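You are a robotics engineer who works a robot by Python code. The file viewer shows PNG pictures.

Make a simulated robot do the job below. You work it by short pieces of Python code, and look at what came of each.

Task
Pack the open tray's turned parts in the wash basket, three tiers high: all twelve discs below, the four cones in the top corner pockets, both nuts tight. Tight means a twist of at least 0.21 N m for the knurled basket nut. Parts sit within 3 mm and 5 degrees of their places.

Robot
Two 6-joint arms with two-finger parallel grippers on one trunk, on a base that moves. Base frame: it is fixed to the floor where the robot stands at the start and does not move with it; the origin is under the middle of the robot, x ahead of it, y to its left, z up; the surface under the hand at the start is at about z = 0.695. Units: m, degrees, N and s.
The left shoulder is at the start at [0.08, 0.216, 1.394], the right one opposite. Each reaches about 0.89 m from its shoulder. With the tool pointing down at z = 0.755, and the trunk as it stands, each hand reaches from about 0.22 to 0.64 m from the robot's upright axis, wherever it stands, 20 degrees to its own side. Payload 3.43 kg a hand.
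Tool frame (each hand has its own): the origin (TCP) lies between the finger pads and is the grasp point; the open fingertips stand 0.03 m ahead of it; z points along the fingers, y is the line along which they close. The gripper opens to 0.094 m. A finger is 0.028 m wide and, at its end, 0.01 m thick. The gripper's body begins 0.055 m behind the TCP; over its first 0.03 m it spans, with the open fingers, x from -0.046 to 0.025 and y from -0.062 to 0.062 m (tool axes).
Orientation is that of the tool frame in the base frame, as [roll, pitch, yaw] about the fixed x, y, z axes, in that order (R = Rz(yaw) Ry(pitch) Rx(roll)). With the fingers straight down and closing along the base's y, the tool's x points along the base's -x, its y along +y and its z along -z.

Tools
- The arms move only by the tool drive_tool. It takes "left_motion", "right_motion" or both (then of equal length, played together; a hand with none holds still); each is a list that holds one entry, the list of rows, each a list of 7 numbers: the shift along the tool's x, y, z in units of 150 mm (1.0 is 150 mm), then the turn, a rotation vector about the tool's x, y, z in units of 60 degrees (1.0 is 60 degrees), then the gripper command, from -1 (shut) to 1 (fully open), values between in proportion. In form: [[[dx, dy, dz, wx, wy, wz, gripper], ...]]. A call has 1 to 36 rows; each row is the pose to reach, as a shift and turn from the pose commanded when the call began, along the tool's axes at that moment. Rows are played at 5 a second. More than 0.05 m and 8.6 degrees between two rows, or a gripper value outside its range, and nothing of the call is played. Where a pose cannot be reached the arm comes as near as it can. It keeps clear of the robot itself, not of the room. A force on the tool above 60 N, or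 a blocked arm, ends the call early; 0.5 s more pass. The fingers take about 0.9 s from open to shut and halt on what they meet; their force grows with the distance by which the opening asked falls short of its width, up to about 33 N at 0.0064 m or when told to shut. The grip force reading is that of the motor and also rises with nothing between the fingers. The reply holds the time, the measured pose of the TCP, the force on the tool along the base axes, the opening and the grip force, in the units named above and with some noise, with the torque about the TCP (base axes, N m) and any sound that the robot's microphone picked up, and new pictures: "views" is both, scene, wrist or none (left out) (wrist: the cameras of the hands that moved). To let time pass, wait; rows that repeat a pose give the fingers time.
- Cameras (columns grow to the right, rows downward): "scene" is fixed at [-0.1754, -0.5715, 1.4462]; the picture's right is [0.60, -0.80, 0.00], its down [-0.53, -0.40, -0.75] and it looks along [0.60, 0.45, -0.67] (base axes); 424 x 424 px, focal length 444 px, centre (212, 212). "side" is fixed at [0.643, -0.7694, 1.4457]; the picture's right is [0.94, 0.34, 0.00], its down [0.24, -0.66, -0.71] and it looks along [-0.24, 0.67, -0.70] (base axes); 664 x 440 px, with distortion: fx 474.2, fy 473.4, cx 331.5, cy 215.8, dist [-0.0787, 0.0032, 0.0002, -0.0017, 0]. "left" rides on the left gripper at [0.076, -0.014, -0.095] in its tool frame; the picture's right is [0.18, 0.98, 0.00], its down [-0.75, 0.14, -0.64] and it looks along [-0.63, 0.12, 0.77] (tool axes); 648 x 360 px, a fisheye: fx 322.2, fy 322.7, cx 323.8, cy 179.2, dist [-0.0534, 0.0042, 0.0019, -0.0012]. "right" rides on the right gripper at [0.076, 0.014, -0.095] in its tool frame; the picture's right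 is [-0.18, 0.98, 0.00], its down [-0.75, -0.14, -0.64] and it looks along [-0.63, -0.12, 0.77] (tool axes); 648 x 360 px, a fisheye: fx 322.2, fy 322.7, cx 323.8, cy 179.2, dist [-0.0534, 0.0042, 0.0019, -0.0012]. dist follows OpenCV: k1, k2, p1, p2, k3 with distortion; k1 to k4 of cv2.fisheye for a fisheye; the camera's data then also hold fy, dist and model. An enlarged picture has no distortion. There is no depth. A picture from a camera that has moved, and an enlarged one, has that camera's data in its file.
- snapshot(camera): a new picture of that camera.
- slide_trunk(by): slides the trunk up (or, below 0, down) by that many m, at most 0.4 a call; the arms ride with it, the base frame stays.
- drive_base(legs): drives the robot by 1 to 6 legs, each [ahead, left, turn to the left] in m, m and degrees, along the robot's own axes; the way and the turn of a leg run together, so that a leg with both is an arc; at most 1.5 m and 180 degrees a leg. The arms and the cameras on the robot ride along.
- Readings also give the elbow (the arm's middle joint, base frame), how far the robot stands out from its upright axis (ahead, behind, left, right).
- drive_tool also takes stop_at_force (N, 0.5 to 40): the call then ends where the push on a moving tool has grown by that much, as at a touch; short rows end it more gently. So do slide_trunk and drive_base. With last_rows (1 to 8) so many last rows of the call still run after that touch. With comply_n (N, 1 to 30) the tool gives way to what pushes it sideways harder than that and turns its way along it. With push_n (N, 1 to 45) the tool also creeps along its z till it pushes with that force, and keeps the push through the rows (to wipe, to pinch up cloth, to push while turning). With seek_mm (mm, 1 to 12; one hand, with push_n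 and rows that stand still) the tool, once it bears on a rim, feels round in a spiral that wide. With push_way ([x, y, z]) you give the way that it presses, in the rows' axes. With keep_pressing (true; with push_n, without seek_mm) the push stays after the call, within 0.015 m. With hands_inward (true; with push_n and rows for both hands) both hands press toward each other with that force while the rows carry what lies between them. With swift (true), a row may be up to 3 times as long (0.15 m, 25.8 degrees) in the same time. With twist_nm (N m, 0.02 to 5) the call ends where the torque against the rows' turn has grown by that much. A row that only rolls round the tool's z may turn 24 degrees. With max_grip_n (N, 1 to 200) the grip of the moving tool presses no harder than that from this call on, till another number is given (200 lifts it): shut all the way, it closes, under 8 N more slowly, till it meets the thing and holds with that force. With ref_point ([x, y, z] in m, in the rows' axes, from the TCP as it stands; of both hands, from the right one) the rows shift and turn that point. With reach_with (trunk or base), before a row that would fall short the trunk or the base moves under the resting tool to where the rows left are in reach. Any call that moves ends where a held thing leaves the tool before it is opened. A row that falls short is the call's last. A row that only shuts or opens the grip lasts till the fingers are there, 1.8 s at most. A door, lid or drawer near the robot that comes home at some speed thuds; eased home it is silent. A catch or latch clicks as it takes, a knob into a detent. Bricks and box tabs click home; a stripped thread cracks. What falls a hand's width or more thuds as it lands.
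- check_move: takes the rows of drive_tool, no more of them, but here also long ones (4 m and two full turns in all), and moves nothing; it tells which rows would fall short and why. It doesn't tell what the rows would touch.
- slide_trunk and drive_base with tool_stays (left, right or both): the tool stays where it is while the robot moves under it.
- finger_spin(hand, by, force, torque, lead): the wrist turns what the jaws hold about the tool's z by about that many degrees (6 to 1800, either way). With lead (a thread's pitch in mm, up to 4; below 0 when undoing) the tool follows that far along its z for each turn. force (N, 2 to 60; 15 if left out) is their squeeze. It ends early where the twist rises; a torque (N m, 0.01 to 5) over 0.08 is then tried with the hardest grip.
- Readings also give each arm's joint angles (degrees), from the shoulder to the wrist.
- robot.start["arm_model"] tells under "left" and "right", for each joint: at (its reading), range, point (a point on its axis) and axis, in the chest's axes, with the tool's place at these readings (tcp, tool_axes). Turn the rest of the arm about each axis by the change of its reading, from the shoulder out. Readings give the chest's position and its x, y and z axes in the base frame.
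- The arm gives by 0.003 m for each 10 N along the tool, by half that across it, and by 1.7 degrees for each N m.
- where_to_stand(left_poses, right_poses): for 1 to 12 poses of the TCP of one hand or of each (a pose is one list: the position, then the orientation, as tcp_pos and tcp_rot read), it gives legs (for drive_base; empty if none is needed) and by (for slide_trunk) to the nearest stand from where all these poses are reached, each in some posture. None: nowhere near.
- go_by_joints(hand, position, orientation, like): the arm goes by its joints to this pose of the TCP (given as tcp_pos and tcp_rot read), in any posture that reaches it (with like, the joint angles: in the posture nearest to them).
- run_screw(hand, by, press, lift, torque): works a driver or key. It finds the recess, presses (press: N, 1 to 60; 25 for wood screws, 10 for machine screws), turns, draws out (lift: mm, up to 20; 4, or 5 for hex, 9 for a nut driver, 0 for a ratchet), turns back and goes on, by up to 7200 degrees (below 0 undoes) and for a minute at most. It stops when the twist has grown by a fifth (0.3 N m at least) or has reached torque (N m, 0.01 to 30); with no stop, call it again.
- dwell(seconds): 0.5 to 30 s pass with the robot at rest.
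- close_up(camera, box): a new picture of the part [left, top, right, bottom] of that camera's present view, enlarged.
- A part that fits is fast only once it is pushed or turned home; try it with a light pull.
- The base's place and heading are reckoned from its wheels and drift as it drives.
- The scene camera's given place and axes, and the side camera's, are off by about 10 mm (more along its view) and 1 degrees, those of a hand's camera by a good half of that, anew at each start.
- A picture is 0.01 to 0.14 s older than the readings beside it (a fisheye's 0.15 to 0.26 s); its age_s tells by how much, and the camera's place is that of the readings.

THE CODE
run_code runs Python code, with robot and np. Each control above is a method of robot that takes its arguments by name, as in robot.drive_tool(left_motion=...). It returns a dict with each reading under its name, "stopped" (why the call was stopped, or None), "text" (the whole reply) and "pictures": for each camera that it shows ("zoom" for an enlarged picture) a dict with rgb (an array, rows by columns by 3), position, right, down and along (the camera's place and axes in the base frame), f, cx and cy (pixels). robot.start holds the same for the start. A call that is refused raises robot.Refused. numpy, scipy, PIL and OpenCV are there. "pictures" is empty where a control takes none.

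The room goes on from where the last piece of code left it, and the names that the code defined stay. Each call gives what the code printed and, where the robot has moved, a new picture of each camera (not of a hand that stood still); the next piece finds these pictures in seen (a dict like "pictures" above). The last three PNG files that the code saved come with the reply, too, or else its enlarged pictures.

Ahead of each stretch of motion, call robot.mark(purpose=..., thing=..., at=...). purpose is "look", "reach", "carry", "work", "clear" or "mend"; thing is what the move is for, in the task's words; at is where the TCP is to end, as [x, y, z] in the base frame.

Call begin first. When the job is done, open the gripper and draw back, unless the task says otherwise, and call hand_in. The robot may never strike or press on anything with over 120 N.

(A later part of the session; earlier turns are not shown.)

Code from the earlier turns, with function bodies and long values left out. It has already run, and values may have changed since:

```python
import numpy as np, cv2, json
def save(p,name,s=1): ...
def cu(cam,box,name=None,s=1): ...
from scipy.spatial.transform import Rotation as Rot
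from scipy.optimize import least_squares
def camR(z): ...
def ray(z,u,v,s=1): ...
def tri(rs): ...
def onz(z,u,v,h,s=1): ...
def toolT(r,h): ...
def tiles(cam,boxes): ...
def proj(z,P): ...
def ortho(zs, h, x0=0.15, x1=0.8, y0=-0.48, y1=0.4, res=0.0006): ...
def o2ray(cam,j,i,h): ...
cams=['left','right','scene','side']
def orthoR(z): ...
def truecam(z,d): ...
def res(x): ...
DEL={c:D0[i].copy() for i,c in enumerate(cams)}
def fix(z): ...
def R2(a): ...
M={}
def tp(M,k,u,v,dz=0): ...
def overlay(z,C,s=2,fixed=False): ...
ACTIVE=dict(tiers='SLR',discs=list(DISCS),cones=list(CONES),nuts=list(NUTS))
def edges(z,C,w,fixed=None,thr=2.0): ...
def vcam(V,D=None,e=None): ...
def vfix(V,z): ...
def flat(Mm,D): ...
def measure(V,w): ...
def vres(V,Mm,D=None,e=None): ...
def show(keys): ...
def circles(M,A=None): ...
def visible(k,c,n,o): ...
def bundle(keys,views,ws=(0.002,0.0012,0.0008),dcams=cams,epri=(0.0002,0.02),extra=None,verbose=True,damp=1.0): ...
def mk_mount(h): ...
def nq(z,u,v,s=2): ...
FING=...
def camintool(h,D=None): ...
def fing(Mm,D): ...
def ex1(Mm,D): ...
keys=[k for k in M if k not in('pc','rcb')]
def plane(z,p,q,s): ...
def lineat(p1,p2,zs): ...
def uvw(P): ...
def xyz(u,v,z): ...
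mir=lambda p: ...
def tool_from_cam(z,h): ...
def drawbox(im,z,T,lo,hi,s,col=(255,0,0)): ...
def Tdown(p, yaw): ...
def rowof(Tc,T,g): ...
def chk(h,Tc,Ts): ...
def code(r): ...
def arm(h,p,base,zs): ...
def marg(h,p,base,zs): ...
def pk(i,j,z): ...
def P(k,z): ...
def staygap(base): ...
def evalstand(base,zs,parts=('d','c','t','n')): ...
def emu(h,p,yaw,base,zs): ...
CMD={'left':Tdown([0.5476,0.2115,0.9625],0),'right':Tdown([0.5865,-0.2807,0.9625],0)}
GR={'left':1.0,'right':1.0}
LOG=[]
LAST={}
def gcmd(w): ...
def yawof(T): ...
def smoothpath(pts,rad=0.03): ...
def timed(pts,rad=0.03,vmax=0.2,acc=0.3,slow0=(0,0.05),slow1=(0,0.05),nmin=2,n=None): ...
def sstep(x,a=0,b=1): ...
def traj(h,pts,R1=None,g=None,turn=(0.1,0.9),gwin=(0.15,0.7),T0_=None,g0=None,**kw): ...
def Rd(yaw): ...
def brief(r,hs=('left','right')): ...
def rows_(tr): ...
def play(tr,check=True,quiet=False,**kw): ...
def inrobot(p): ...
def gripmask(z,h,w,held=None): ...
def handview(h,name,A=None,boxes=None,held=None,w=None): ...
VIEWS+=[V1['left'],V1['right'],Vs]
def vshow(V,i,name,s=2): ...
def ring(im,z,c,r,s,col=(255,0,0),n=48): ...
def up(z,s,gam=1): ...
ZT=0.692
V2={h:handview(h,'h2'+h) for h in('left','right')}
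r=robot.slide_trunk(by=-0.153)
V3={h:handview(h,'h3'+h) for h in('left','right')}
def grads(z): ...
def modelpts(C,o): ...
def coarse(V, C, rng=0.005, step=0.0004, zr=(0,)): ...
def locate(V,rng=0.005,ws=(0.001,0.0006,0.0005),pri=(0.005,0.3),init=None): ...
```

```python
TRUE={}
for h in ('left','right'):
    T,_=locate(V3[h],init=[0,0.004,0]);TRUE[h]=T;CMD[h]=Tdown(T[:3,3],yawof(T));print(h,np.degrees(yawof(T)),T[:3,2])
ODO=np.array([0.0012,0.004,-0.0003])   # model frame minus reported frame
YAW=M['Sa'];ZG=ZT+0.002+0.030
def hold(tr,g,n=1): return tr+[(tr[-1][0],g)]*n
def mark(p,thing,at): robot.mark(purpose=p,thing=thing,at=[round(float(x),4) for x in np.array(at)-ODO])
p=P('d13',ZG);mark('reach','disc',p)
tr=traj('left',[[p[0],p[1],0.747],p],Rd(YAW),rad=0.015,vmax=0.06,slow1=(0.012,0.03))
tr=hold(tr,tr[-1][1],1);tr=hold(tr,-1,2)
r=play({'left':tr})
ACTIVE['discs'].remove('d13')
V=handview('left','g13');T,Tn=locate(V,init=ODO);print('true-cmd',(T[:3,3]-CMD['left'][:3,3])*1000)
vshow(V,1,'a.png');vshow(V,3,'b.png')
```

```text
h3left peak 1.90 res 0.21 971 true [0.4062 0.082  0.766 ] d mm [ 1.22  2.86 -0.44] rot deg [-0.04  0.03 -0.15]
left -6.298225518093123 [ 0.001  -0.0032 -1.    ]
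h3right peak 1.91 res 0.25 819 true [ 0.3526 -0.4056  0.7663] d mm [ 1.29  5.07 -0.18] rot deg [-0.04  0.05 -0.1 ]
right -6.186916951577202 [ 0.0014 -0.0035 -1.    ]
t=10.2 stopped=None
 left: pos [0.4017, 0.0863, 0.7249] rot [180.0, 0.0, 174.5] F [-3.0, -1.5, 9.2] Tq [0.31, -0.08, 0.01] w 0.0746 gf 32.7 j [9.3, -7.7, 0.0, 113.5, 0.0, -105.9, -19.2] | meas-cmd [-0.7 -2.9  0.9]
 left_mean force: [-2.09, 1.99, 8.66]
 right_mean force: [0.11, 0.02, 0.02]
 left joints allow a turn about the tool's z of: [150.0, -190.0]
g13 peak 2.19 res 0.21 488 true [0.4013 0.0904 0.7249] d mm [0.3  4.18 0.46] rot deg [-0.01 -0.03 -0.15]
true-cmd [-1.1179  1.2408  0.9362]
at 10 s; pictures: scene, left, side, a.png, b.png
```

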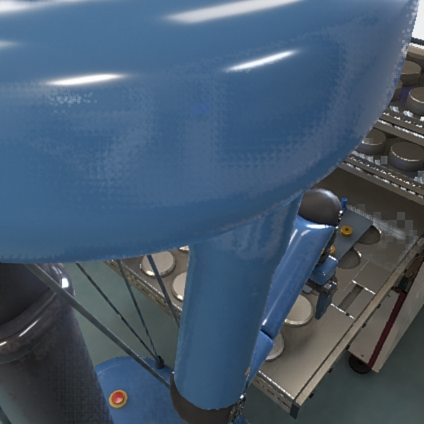

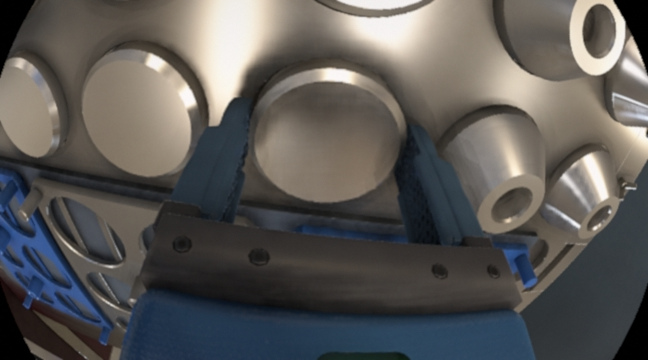

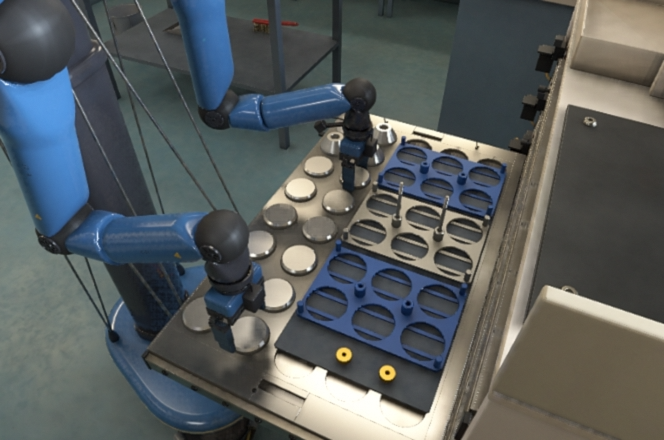

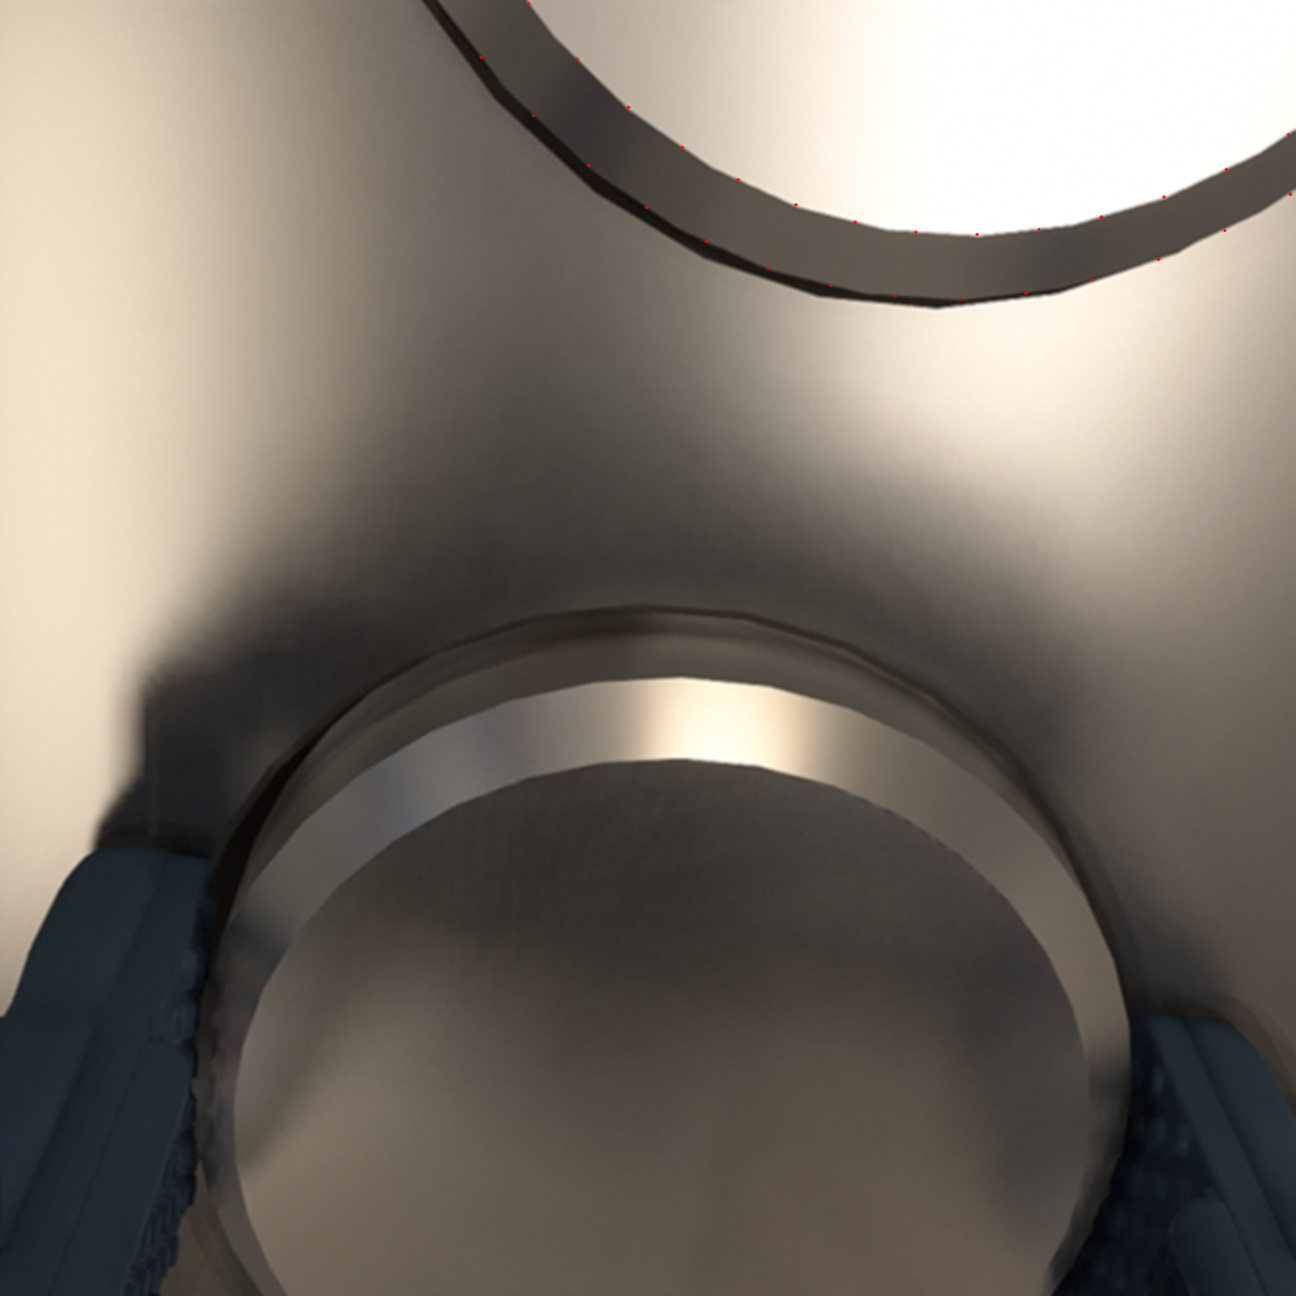

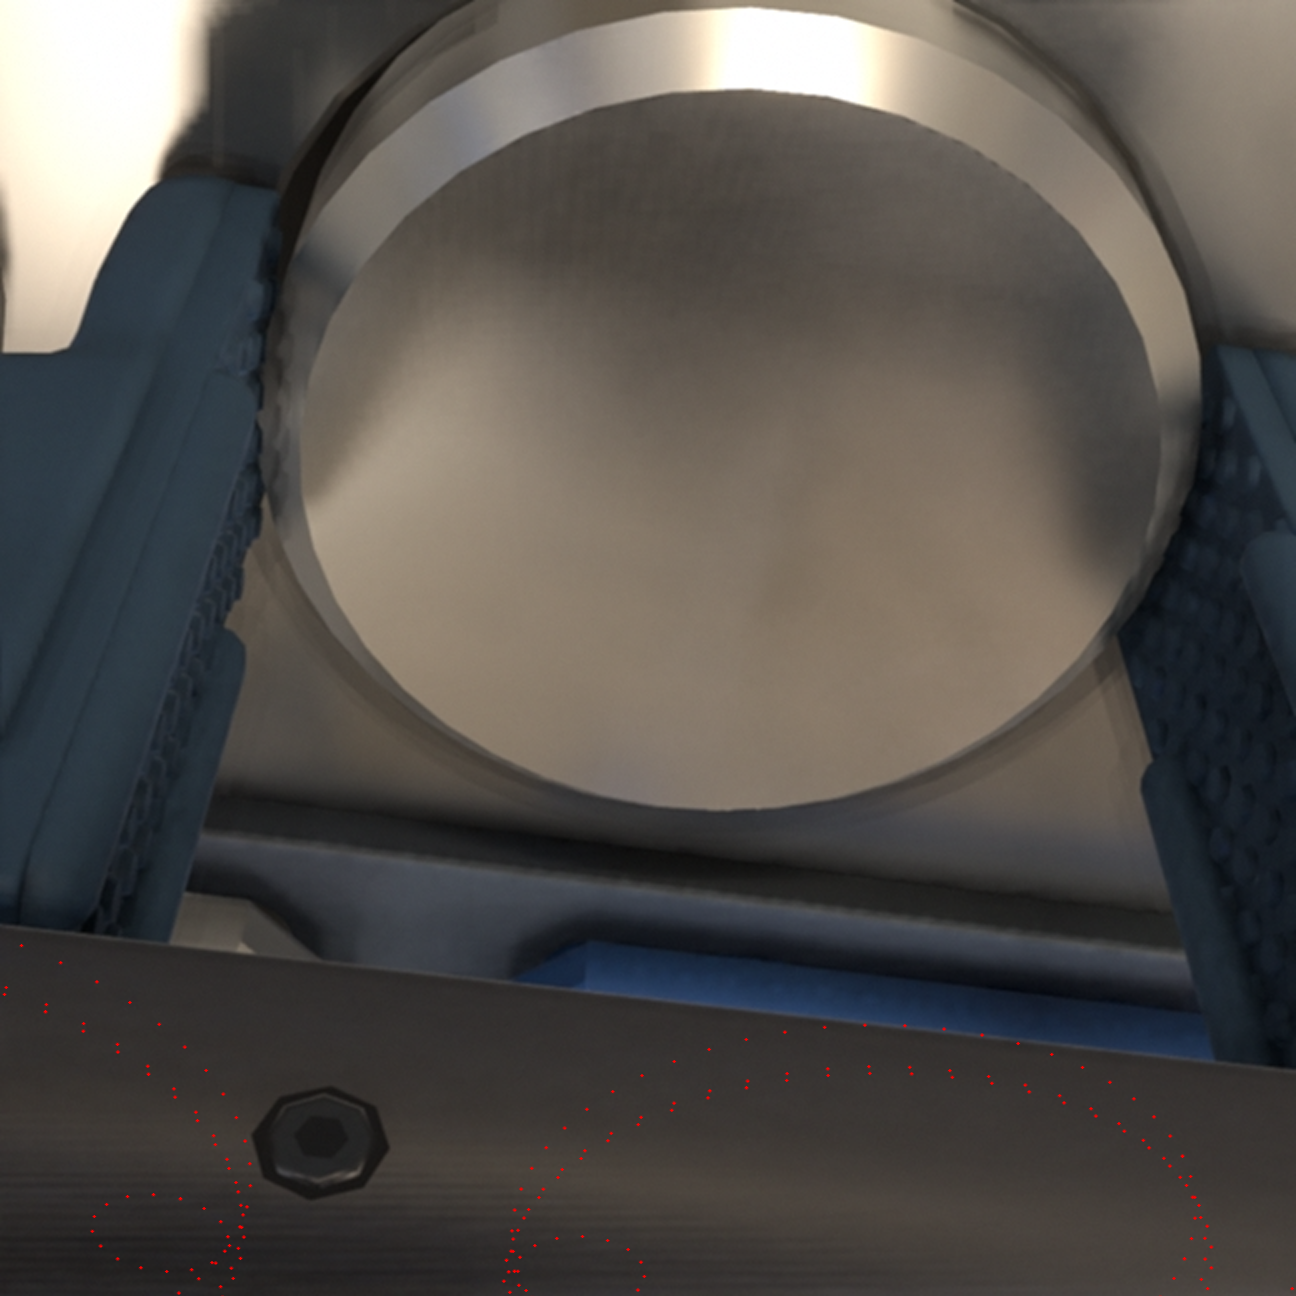

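```python
q1=cu('side',[325,150,385,195]);q1['cam']='side'
im=up(q1,2,0.7);T_=T.copy()
drawbox(im,fix(q1),T_,(-0.014,-0.0473,0.01),(0.014,-0.0373,0.03),2,(255,255,0))
ring(im,fix(q1),P('d13',M['d13z']),0.034,2);ring(im,fix(q1),P('d13',0.692),0.0395,2,(0,255,0))
save(im,'a.png')
zd2=cu('left',[140,80,260,200]);ze2=cu('left',[380,100,500,220])
for z in (zd2,ze2): z['cam']='left'
save(up(zd2,2,0.7),'b.png');save(up(ze2,2,0.7),'c.png')
```

```text
at 10 s; pictures: a.png, b.png, c.png
```

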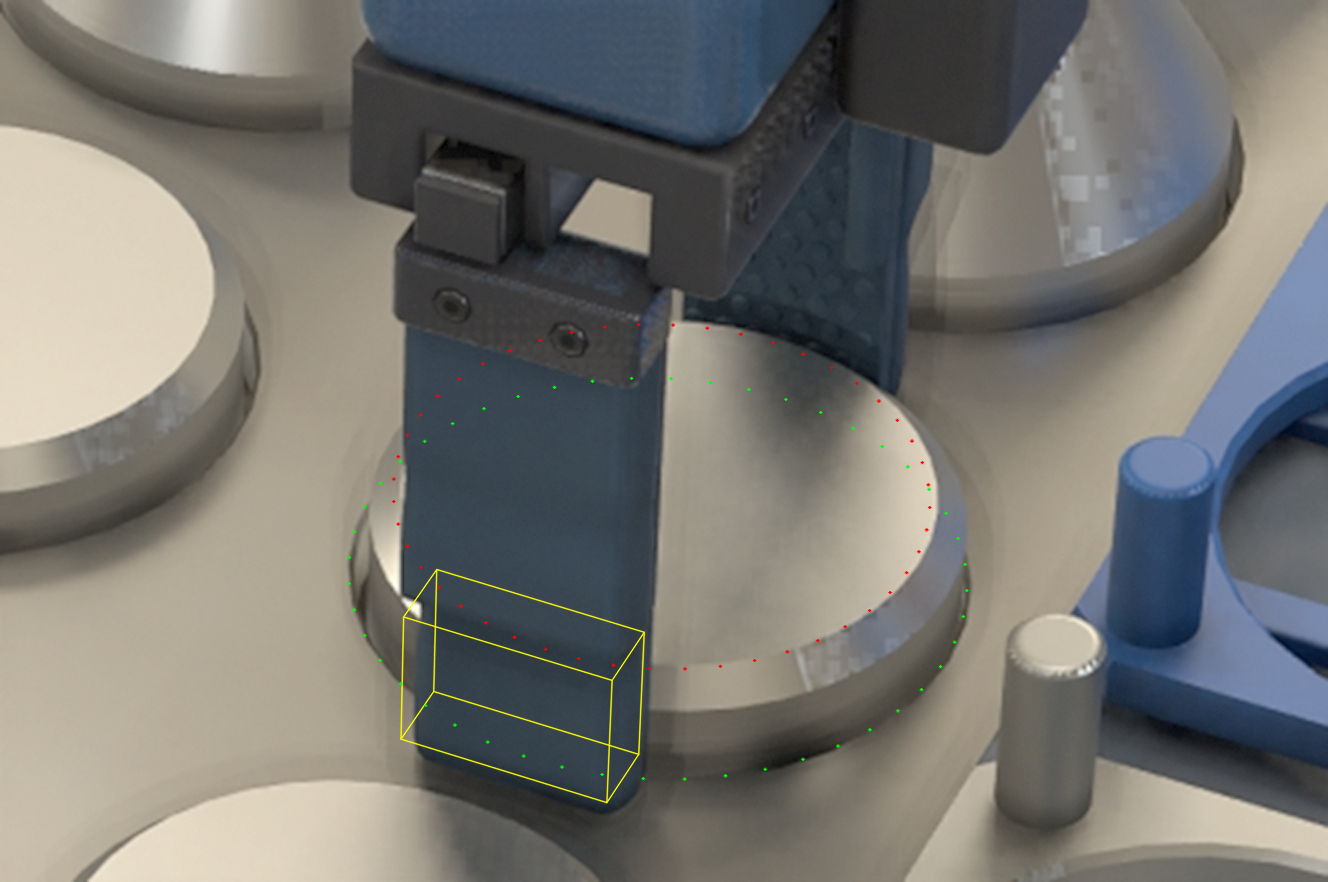

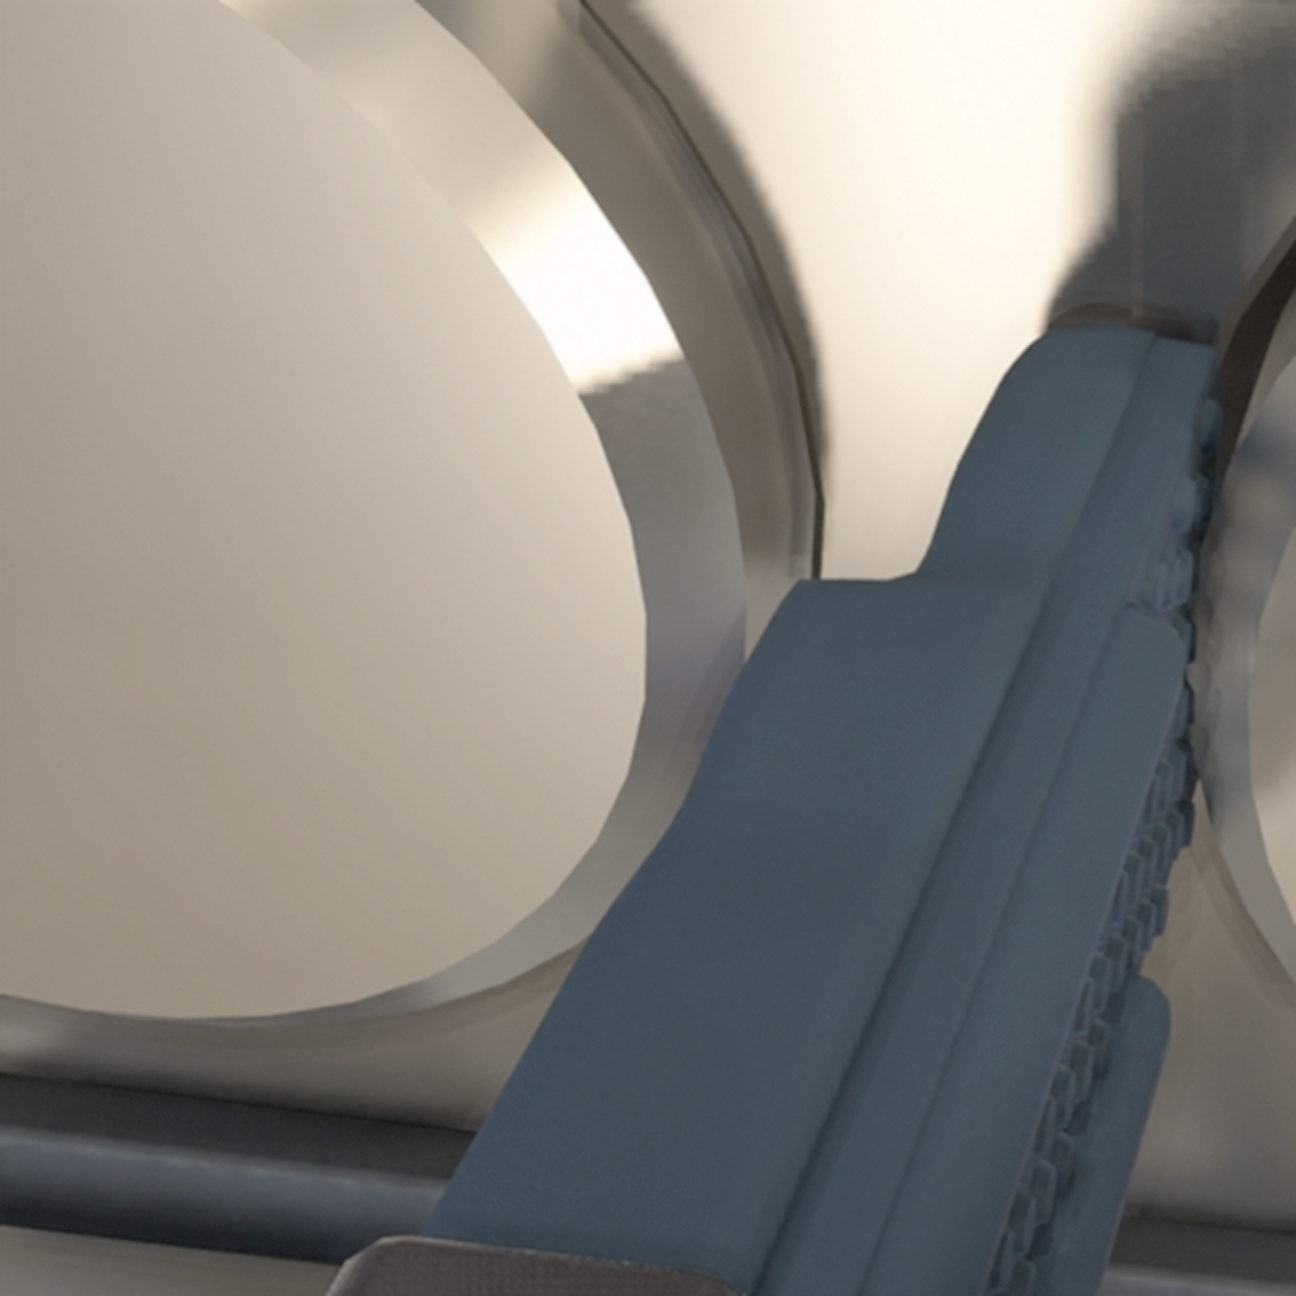

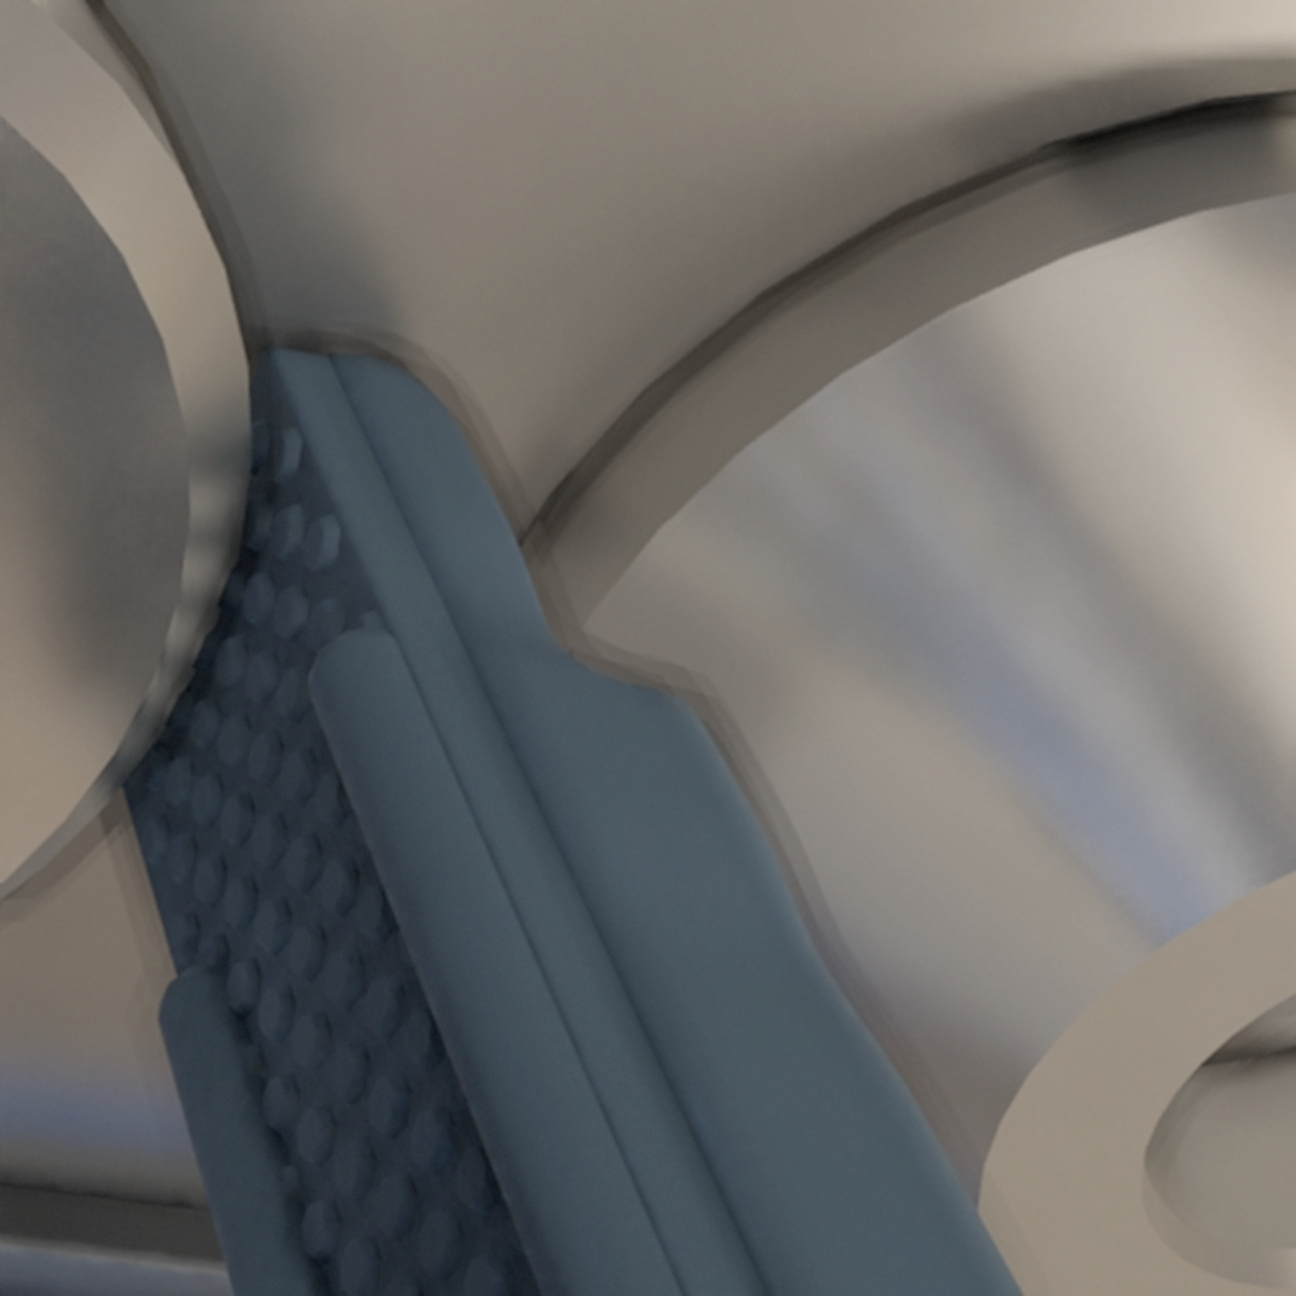

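```python
Vg=V;o,R=vcam(Vg);zc_target=0.030-(o[2]-ZT);print('cam z in tool',zc_target,camintool('left')[0])
FING2=[('left',nq(zd2,1215,347),1,-1,0.0746),('left',nq(ze2,273,349),1,1,0.0746)]
def fing(Mm,D):
    r=[]
    for h,q,a,b,w in [(h,q,a,b,0.0942) for h in FING for q,a,b in FING[h]]+FING2:
        o,R=camintool(h,D[h])
        p=R@(np.array([a*Mm['wf'],b*(Mm['yf']-(0.0942-w)/2),Mm['zf']])-o);r+=list((p[:2]/p[2]-q)*p[2]/0.0002)
    return np.r_[r,(Mm['wf']-0.0139)/0.0004,(Mm['zf']-0.0298)/0.0003,(Mm['yf']-0.0478)/0.001,(camintool('left',D['left'])[0][2]-zc_target)/0.0003]
dz0=M['d13z']-ZT
sdv,sdc=bundle(keys,VIEWS,ws=(0.0006,0.0005),extra=ex1,epri=(0.0006,0.05))
show(keys);print(fing(M,DEL).round(1))
for c in cams: print(c,DEL[c][:3]*1000,np.degrees(DEL[c][3:]),sdc[c]*1000)
ZT=M['d13z']-dz0;print('ZT',ZT)
Tl,Tn=locate(Vg,init=ODO);Tr,_=locate(V3['right'],init=ODO);Tl3,_=locate(V3['left'],init=ODO)
im=up(q1,2,0.7);drawbox(im,fix(q1),Tl,(-0.014,-0.0473,0.01),(0.014,-0.0373,0.03),2,(255,255,0))
ring(im,fix(q1),P('d13',M['d13z']),0.034,2);save(im,'a.png')
```

```text
cam z in tool -0.10596446310583588 [ 0.0803 -0.0187 -0.1031]
0.0006 25867 median px 0.254 prior 45.9
0.0005 25719 median px 0.254 prior 46.1
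Sx 585.65, Sy -51.38, Sz 712.46, Sa -101.30, Lx 606.28, Ly 152.49, Lz 712.41, La -101.27, Rx 564.89, Ry -255.13, Rz 712.39, Ra -101.09, px 94.92, py 94.96, rp 39.98, hh 24.90, rh 9.48, rhi 6.26, qx 131.88, qy 83.93, hq 24.28, rq 5.85, rodz 120.84, rodr 2.94, rdt 33.94, rd 37.94, dch 4.12, rct 21.02, rc 37.96, cch 28.08, rn 13.05, rni 4.26, d13x 400.78, d13y 89.37, d13z 708.47, d14x 390.97, d14y -8.34, d14z 708.47, d15x 380.98, d15y -106.01, d15z 708.46, d16x 371.43, d16y -203.25, d16z 708.45, d17x 361.65, d17y -300.79, d17z 708.46, d18x 351.25, d18y -398.23, d18z 708.48, d03x 301.19, d03y 98.66, d03z 708.47, d04x 291.80, d04y 1.47, d04z 708.46, d05x 282.14, d05y -96.10, d05z 708.46, d06x 271.62, d06y -193.01, d06z 708.47, d07x 262.27, d07y -290.74, d07z 708.47, d08x 251.75, d08y -388.23, d08z 708.49, c01x 321.13, c01y 293.78, c01z 731.50, c02x 311.37, c02y 196.47, c02z 731.49, c11x 420.79, c11y 283.54, c11z 731.46, c12x 410.48, c12y 186.19, c12z 731.46, nnx 531.39, nny -387.28, nnz 718.28, nfx 610.93, nfy -395.37, nfz 718.29, pt 6.62, rpo 40.44, wf 13.89, zf 29.85, yf 48.24
[-1.   0.   1.  -0.4  0.3 -0.1 -0.6  0.7 -0.1 -0.2 -1.  -0.8  0.   0.4  0.4  0.1  1.2  0.2 -0.2  0.  -0.   0.2  0.4  0.3]
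left [ -3.6393   1.8173 -12.6645] [-0.1444 -0.4354 -0.4607] [0.1576 0.1954 0.3674 0.7166 0.8509 0.8528]
right [ 3.0562 -2.2336 -6.4145] [-0.0326  0.3316  0.1805] [0.1681 0.2151 0.469  0.6898 0.8561 0.8702]
scene [ 8.5037 -0.8839 -5.6598] [ 0.592  -0.3974 -0.5215] [0.9589 0.5988 1.103  0.3691 0.7624 0.6382]
side [ -0.6452  -2.1238 -17.2587] [ 0.2261 -0.2168 -0.0263] [0.8608 0.633  1.1237 0.2679 0.6914 0.6706]
ZT 0.6950818203800155
g13 peak 2.20 res 0.22 489 true [0.4014 0.0906 0.7251] d mm [0.44 4.41 0.64] rot deg [-0.01 -0.03 -0.15]
h3right peak 1.96 res 0.26 817 true [ 0.3524 -0.4053  0.7664] d mm [ 1.09  5.31 -0.02] rot deg [-0.04  0.05 -0.1 ]
h3left peak 1.90 res 0.23 967 true [0.4063 0.0822 0.7661] d mm [ 1.33  3.1  -0.3 ] rot deg [-0.04  0.03 -0.14]
at 10 s; pictures: a.png
```

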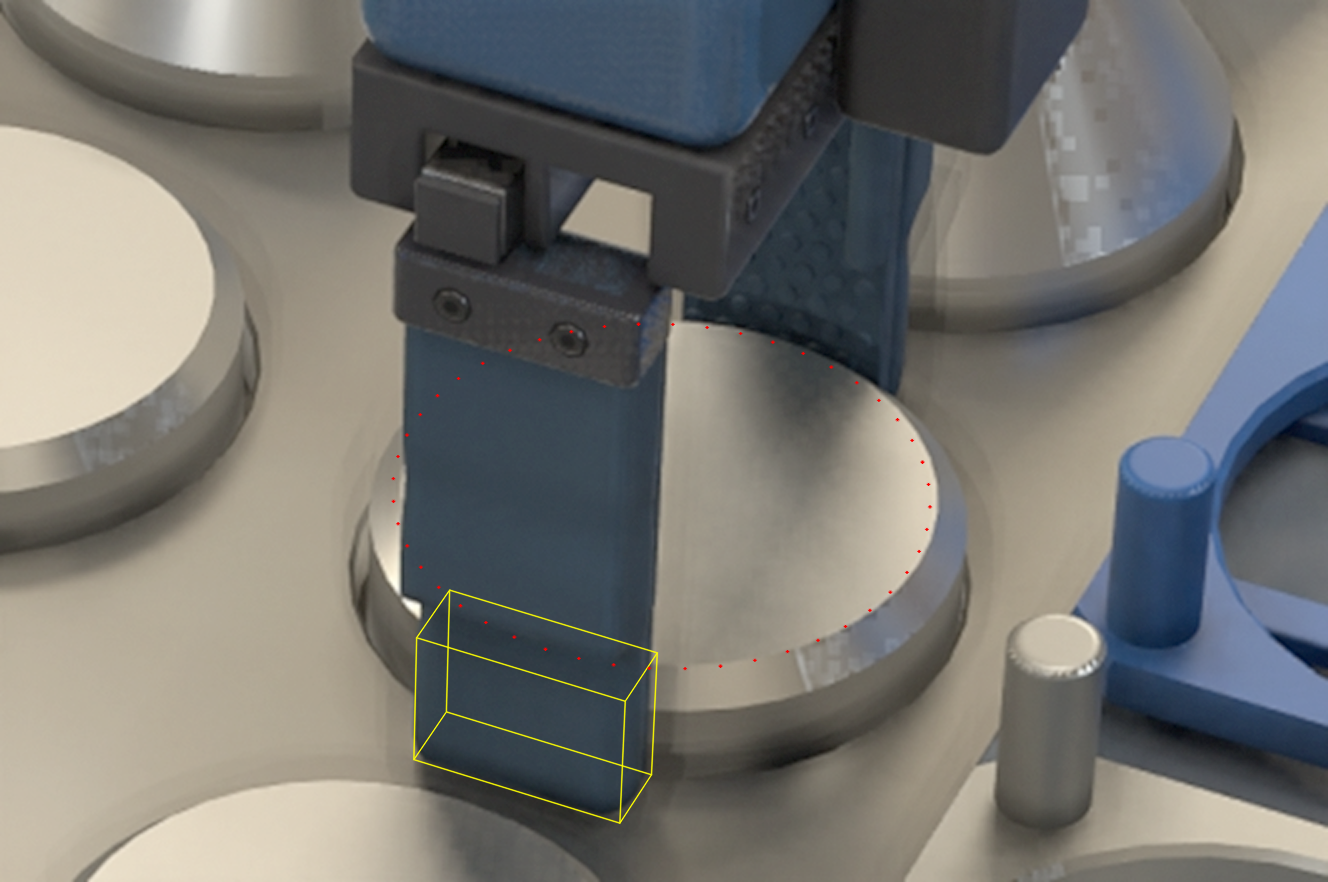

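```python
YAW=M['Sa'];ZG=ZT+0.0018+0.030
FLIP=np.diag([-1.,1,-1])
def handframe_cam(z):
    o,R=camintool(z['cam']);zf=dict(z);zf['position']=FLIP@o;zf['right'],zf['down'],zf['along']=R@FLIP;return zf
def fitround(ts,kind,c0,zfs,rng=0.003,tilt=True):
    # centre of a round part's top face (and its tilt) from edges, in the frame of the cameras zfs
    def CC(c):
        if kind=='d': return {'dXt':(*c,M['rdt']),'dXo':(c[0],c[1],c[2]-M['dch'],M['rd'])}
        if kind=='c': return {'cXt':(*c,M['rct']),'cXo':(c[0],c[1],c[2]-M['cch'],M['rc'])}
        return {'nXt':(*c,M['rn']),'nXi':(*c,M['rni'])}
    Vv=dict(cam=ts[0]['cam'],tiles=[dict(zf) for zf in zfs],e=-DEL[ts[0]['cam']])
    s,q=coarse(Vv,CC(c0),rng,0.0003,zr=(-0.002,-0.001,0,0.001,0.002));c=np.array(c0)+s;tl=np.zeros(2)
    for w in (0.0012,0.0007,0.0005):
        C=CC(c);E=[];D=[]
        for z,zf in zip(ts,zfs):
            zf=dict(zf);Rt=Rot.from_rotvec([*tl,0]).as_matrix();zf['position']=Rt.T@(zf['position']-c)+c;zf['right'],zf['down'],zf['along']=camR(zf)@Rt
            e=edges(z,C,w,zf);E+=e
        o=zfs[0]['position'];d=np.array([[e[1],e[2],1] for e in E])@camR(zfs[0]);rr=np.array([C[e[0]][3] for e in E]);dz=np.array([C[e[0]][2]-c[2] for e in E]);sr=np.array([e[3] for e in E])
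        def f(x):
            Rt=Rot.from_rotvec([x[3],x[4],0]).as_matrix();oo=Rt.T@(o-x[:3]);dd=d@Rt;Pp=oo+dd*((dz-oo[2])/dd[:,2])[:,None]
            return np.r_[(np.hypot(Pp[:,0],Pp[:,1])-rr)*sr,x[3:]/(0.03 if tilt else 1e-4)]
        s_=least_squares(f,np.r_[c,tl],loss='cauchy',f_scale=0.7,x_scale=[1e-3]*3+[1e-2]*2);c=s_.x[:3];tl=s_.x[3:]
    return c,np.degrees(tl),np.median(abs(s_.fun)),len(E)
HOLD={}
def inhand(V,kind,z0):
    h=V['cam'];ts=[V['tiles'][1],V['tiles'][3]];w=LAST['r'][h+'_width']
    ts=[dict(z,mask=gripmask(z,h,w+0.002)) for z in ts]
    c,tl,m,n=fitround(ts,kind,[0,0,z0],[handframe_cam(z) for z in ts])
    print('in hand mm',np.round(c*1000,2),'tilt',np.round(tl,2),'res %.2f'%m,n);return c,tl
def heldpts(kind):
    t=np.linspace(0,2*np.pi,24,endpoint=False);cyl=lambda r,z:np.c_[r*np.cos(t),r*np.sin(t),np.full(24,z)]
    if kind=='d': return np.r_[cyl(0.037,0.016),cyl(0.040,0.021),cyl(0.040,0.043)]
    if kind=='c': return np.r_[cyl(0.023,-0.007),cyl(0.040,0.021),cyl(0.040,0.043)]
    return np.r_[cyl(0.016,0.012),cyl(0.016,0.038)]
# clearance model
def cylpts(c,r,z0,z1,dz=0.004):
    t=np.linspace(0,2*np.pi,max(8,int(r*900)),endpoint=False);zs=np.linspace(z0,z1,max(2,int((z1-z0)/dz)+1))
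    return np.array([[c[0]+r*np.cos(a),c[1]+r*np.sin(a),z] for a in t for z in zs])
def obstacles(skip=()):
    O={}
    for k in ACTIVE['tiers']:
        if k in skip: continue
        for i in(-1,1):
            O[f'{k}hub{i}']=cylpts(tp(M,k,i*0.0475,0),0.011,M[k+'z'],M[k+'z']+0.025)
            for j in(-1,1): O[f'{k}post{i}{j}']=cylpts(tp(M,k,i*0.132,j*0.084),0.006,M[k+'z'],M[k+'z']+0.025)
        O[k+'plate']=np.array([tp(M,k,u,v) for u in np.linspace(-0.141,0.141,48) for v in np.linspace(-0.094,0.094,32) if min(np.hypot(u-a*0.095,abs(v)-0.0475) for a in(-1,0,1))>0.041])
    for i in(-1,1): O[f'rod{i}']=cylpts(tp(M,'S',i*0.0475,0),0.004,M['Sz'],M['Sz']+0.121)
    for k in ACTIVE['discs']:
        if k not in skip: O[k]=np.r_[cylpts(P(k,0),0.038,M[k+'z']-0.012,M[k+'z']-0.004),cylpts(P(k,0),0.034,M[k+'z']-1e-4,M[k+'z']),cylpts(P(k,0),0.017,M[k+'z']-1e-4,M[k+'z'])]
    for k in ACTIVE['cones']:
        if k not in skip: O[k]=np.concatenate([cylpts(P(k,0),0.021+0.017*f,M[k+'z']-0.028*f-1e-4,M[k+'z']-0.028*f) for f in np.linspace(0,1,6)])
    for k in ACTIVE['nuts']:
        if k not in skip: O[k]=cylpts(P(k,0),0.014,M[k+'z']-0.012,M[k+'z'])
    O['cabinet']=np.array([xyz(0.19,v,z) for v in np.arange(-0.45,0.45,0.01) for z in np.arange(0.76,1.1,0.02)])
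    return O
def handdist(h,Q,w,held):
    s=1 if h=='right' else -1
    B=[((-0.0245,-0.048,-0.10),(0.0245,0.048,-0.055)),((-0.047,-0.02,-0.10),(-0.024,0.02,-0.055)),((0.066,s*0.014-0.023,-0.135),(0.112,s*0.014+0.023,-0.085)),((-0.04,-0.04,-0.16),(0.07,0.04,-0.10)),((-0.052,-0.052,-0.26),(0.052,0.052,-0.15))]
    for b in(-1,1):
        B+=[((-0.0143,min(b*w/2,b*(w/2+0.0105)),0.01),(0.0143,max(b*w/2,b*(w/2+0.0105)),0.03)),((-0.0165,min(b*w/2,b*(w/2+0.0155)),-0.07),(0.0165,max(b*w/2,b*(w/2+0.0155)),0.011))]
    d=np.min([np.linalg.norm(np.maximum(np.maximum(np.array(lo)-Q,Q-np.array(hi)),0),axis=1) for lo,hi in B],0)
    if held:
        r,z0,z1=held;d=np.minimum(d,np.hypot(np.maximum(np.hypot(Q[:,0],Q[:,1])-r,0),np.maximum(np.maximum(z0-Q[:,2],Q[:,2]-z1),0)))
    return d
def clearance(h,tr,held=None,skip=(),w=None,top=4):
    O=obstacles(skip);Ts=[CMD[h]]+[T for T,g in tr];gs=[GR[h]]+[g for T,g in tr];res={}
    for n in range(len(tr)):
        for f in (0.34,0.67,1):
            T=Ts[n+1];p=Ts[n][:3,3]*(1-f)+T[:3,3]*f
            for k,Q in O.items():
                if np.linalg.norm(Q[:,:2]-p[:2],axis=1).min()>0.13: continue
                d=min(handdist(h,(Q-p)@T[:3,:3],w or (g+1)/2*0.094,held).min() for g in {gs[n],gs[n+1]})
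                if d<res.get(k,(1,))[0]: res[k]=(d,n)
    o=sorted(res.items(),key=lambda x:x[1][0]);print('rows',len(tr),'clear:',', '.join(f'{k} {d*1000:.1f}@{n}' for k,(d,n) in o[:top]));return o[0][1][0] if o else 1
c,tl=inhand(Vg,'d',-0.0166)
HD=(0.038,0.017,0.042)
p0=CMD['left'][:3,3];u0=uvw(p0)
ZC=0.792;tgt=pk(1,1,0.760)
tr=traj('left',[[p0[0],p0[1],ZC],xyz(0.05,0.08,ZC),pk(1,1,ZC-0.008),tgt],Rd(YAW),rad=[0.03,0.04,0.018],vmax=0.2,slow0=(0.012,0.04),slow1=(0.01,0.04))
if clearance('left',tr,HD,w=0.075)>0.004:
    mark('carry','disc',pk(1,1,0.746))
    r=play({'left':hold(tr,-1,1)})
    V=handview('left','p13',held=heldpts('d'));T,Tn=locate(V,init=ODO);print('true-cmd',(T[:3,3]-CMD['left'][:3,3])*1000,T[:3,2])
    c,tl=inhand(V,'d',-0.0166)
    vshow(V,1,'a.png');vshow(V,0,'b.png')
```

```text
in hand mm [ -0.13  -0.32 -16.82] tilt [-0.21  0.13] res 0.25 84
rows 16 clear: Splate 6.4@15, Spost11 8.1@14, rod1 9.8@12, Lpost-1-1 10.8@5
Traceback (most recent call last):
  File "code30", line 83, in <module>
    r=play({'left':hold(tr,-1,1)})
  File "code19", line 52, in play
    if 'every row' not in c['text']: raise RuntimeError(c['text'])
                                     ^^^^^^^^^^^^^^^^^^^^^^^^^^^^^
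RuntimeError: left hand would fall short: row 5, 6, 7, 8 (row 5: joint 5 at its end (1 is at the shoulder); short by 0.019 m and 0.0 degrees; another posture of the arm reaches the last pose; with reach_with the robot looks for a place from which the rows are in reach)
at 10 s; pictures: scene, side
```

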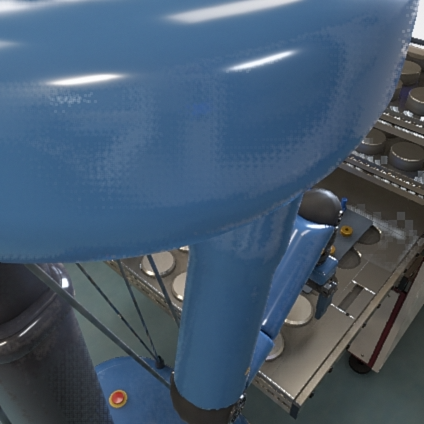

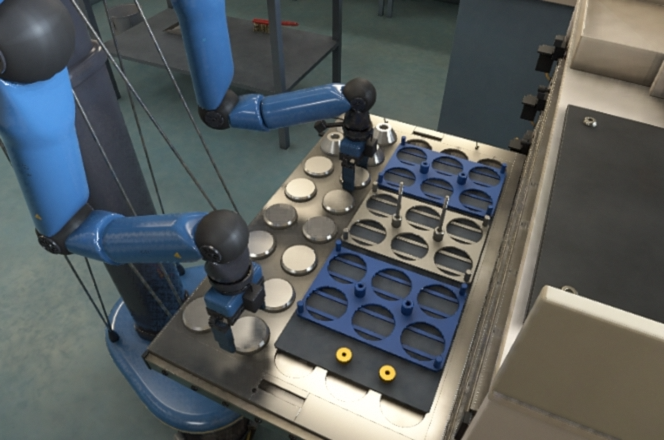

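```python
BASE=np.array([0.0445,-0.204,np.radians(4.6)]);ZS=1.2419
for j in(1,-1): print(arm('left',pk(1,j,0.746),BASE,ZS+0.025)['c'])
def trunk(by):
    global ZS
    z0=LAST['r']['chest position'][2]
    r=robot.slide_trunk(by=by);LAST['r']=r;LOG.append(r);d=r['chest position'][2]-z0;ZS=r['chest position'][2]
    for h in CMD: CMD[h][2,3]+=d
    print('trunk',d,ZS);brief(r);return r
mark('carry','disc',pk(1,1,0.746))
trunk(0.025)
p0=CMD['left'][:3,3]
tr=traj('left',[[p0[0],p0[1],ZC],xyz(0.05,0.08,ZC),pk(1,1,ZC-0.008),tgt],Rd(YAW),rad=[0.03,0.04,0.018],vmax=0.2,slow1=(0.01,0.04))
if clearance('left',tr,HD,w=0.075)>0.004 and LAST['r']['left_width']>0.07:
    r=play({'left':hold(tr,-1,1)})
    V=handview('left','p13',held=heldpts('d'));T,Tn=locate(V,init=ODO);print('true-cmd',(T[:3,3]-CMD['left'][:3,3])*1000,T[:3,2])
    c,tl=inhand(V,'d',-0.0166)
    vshow(V,1,'a.png');vshow(V,0,'b.png')
```

```text
0.6597288254523065
0.6625959444847708
trunk 0.021199999999999886 1.2629
t=11.2 stopped=None
 left: pos [0.4006, 0.0848, 0.7458] rot [-179.9, -0.1, 174.5] F [-0.4, -0.5, -3.2] Tq [-0.04, 0.01, 0.02] w 0.0746 gf 33.0 j [9.3, -7.7, 0.0, 113.9, 0.1, -106.3, -19.2] | meas-cmd [-1.8 -4.4  0.6]
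 right: pos [0.3526, -0.4108, 0.7909] rot [-179.8, -0.1, 173.9] F [-0.6, -0.8, -0.5] Tq [-0.02, -0.01, -0.04] w 0.0861 gf 0.0 j [2.6, -21.2, 0.0, 133.0, -0.2, -111.9, 8.0] | meas-cmd [ 0.  -5.2  3.4]
rows 15 clear: Splate 6.4@14, Spost11 8.1@13, rod1 9.4@11, Lpost-1-1 10.2@3
t=14.8 stopped=None
 left: pos [0.6849, -0.0152, 0.7607] rot [-179.9, 0.0, 174.5] F [0.4, 0.2, -2.7] Tq [-0.03, -0.02, 0.0] w 0.0746 gf 33.0 j [-7.4, 40.4, 0.0, 48.2, 0.1, -88.6, -2.6] | meas-cmd [ 0.  -1.5  0.7]
 left joints allow a turn about the tool's z of: [170.0, -170.0]
p13 peak 1.73 res 0.42 702 true [ 0.6856 -0.0115  0.7604] d mm [ 0.61  3.25 -0.73] rot deg [ 0.11  0.07 -0.18]
true-cmd [0.6935 2.2198 0.4056] [ 0.0008 -0.0018 -1.    ]
in hand mm [ -0.09  -0.32 -16.79] tilt [-0.18  0.15] res 0.19 84
at 15 s; pictures: scene, right, left, side, a.png, b.png
```

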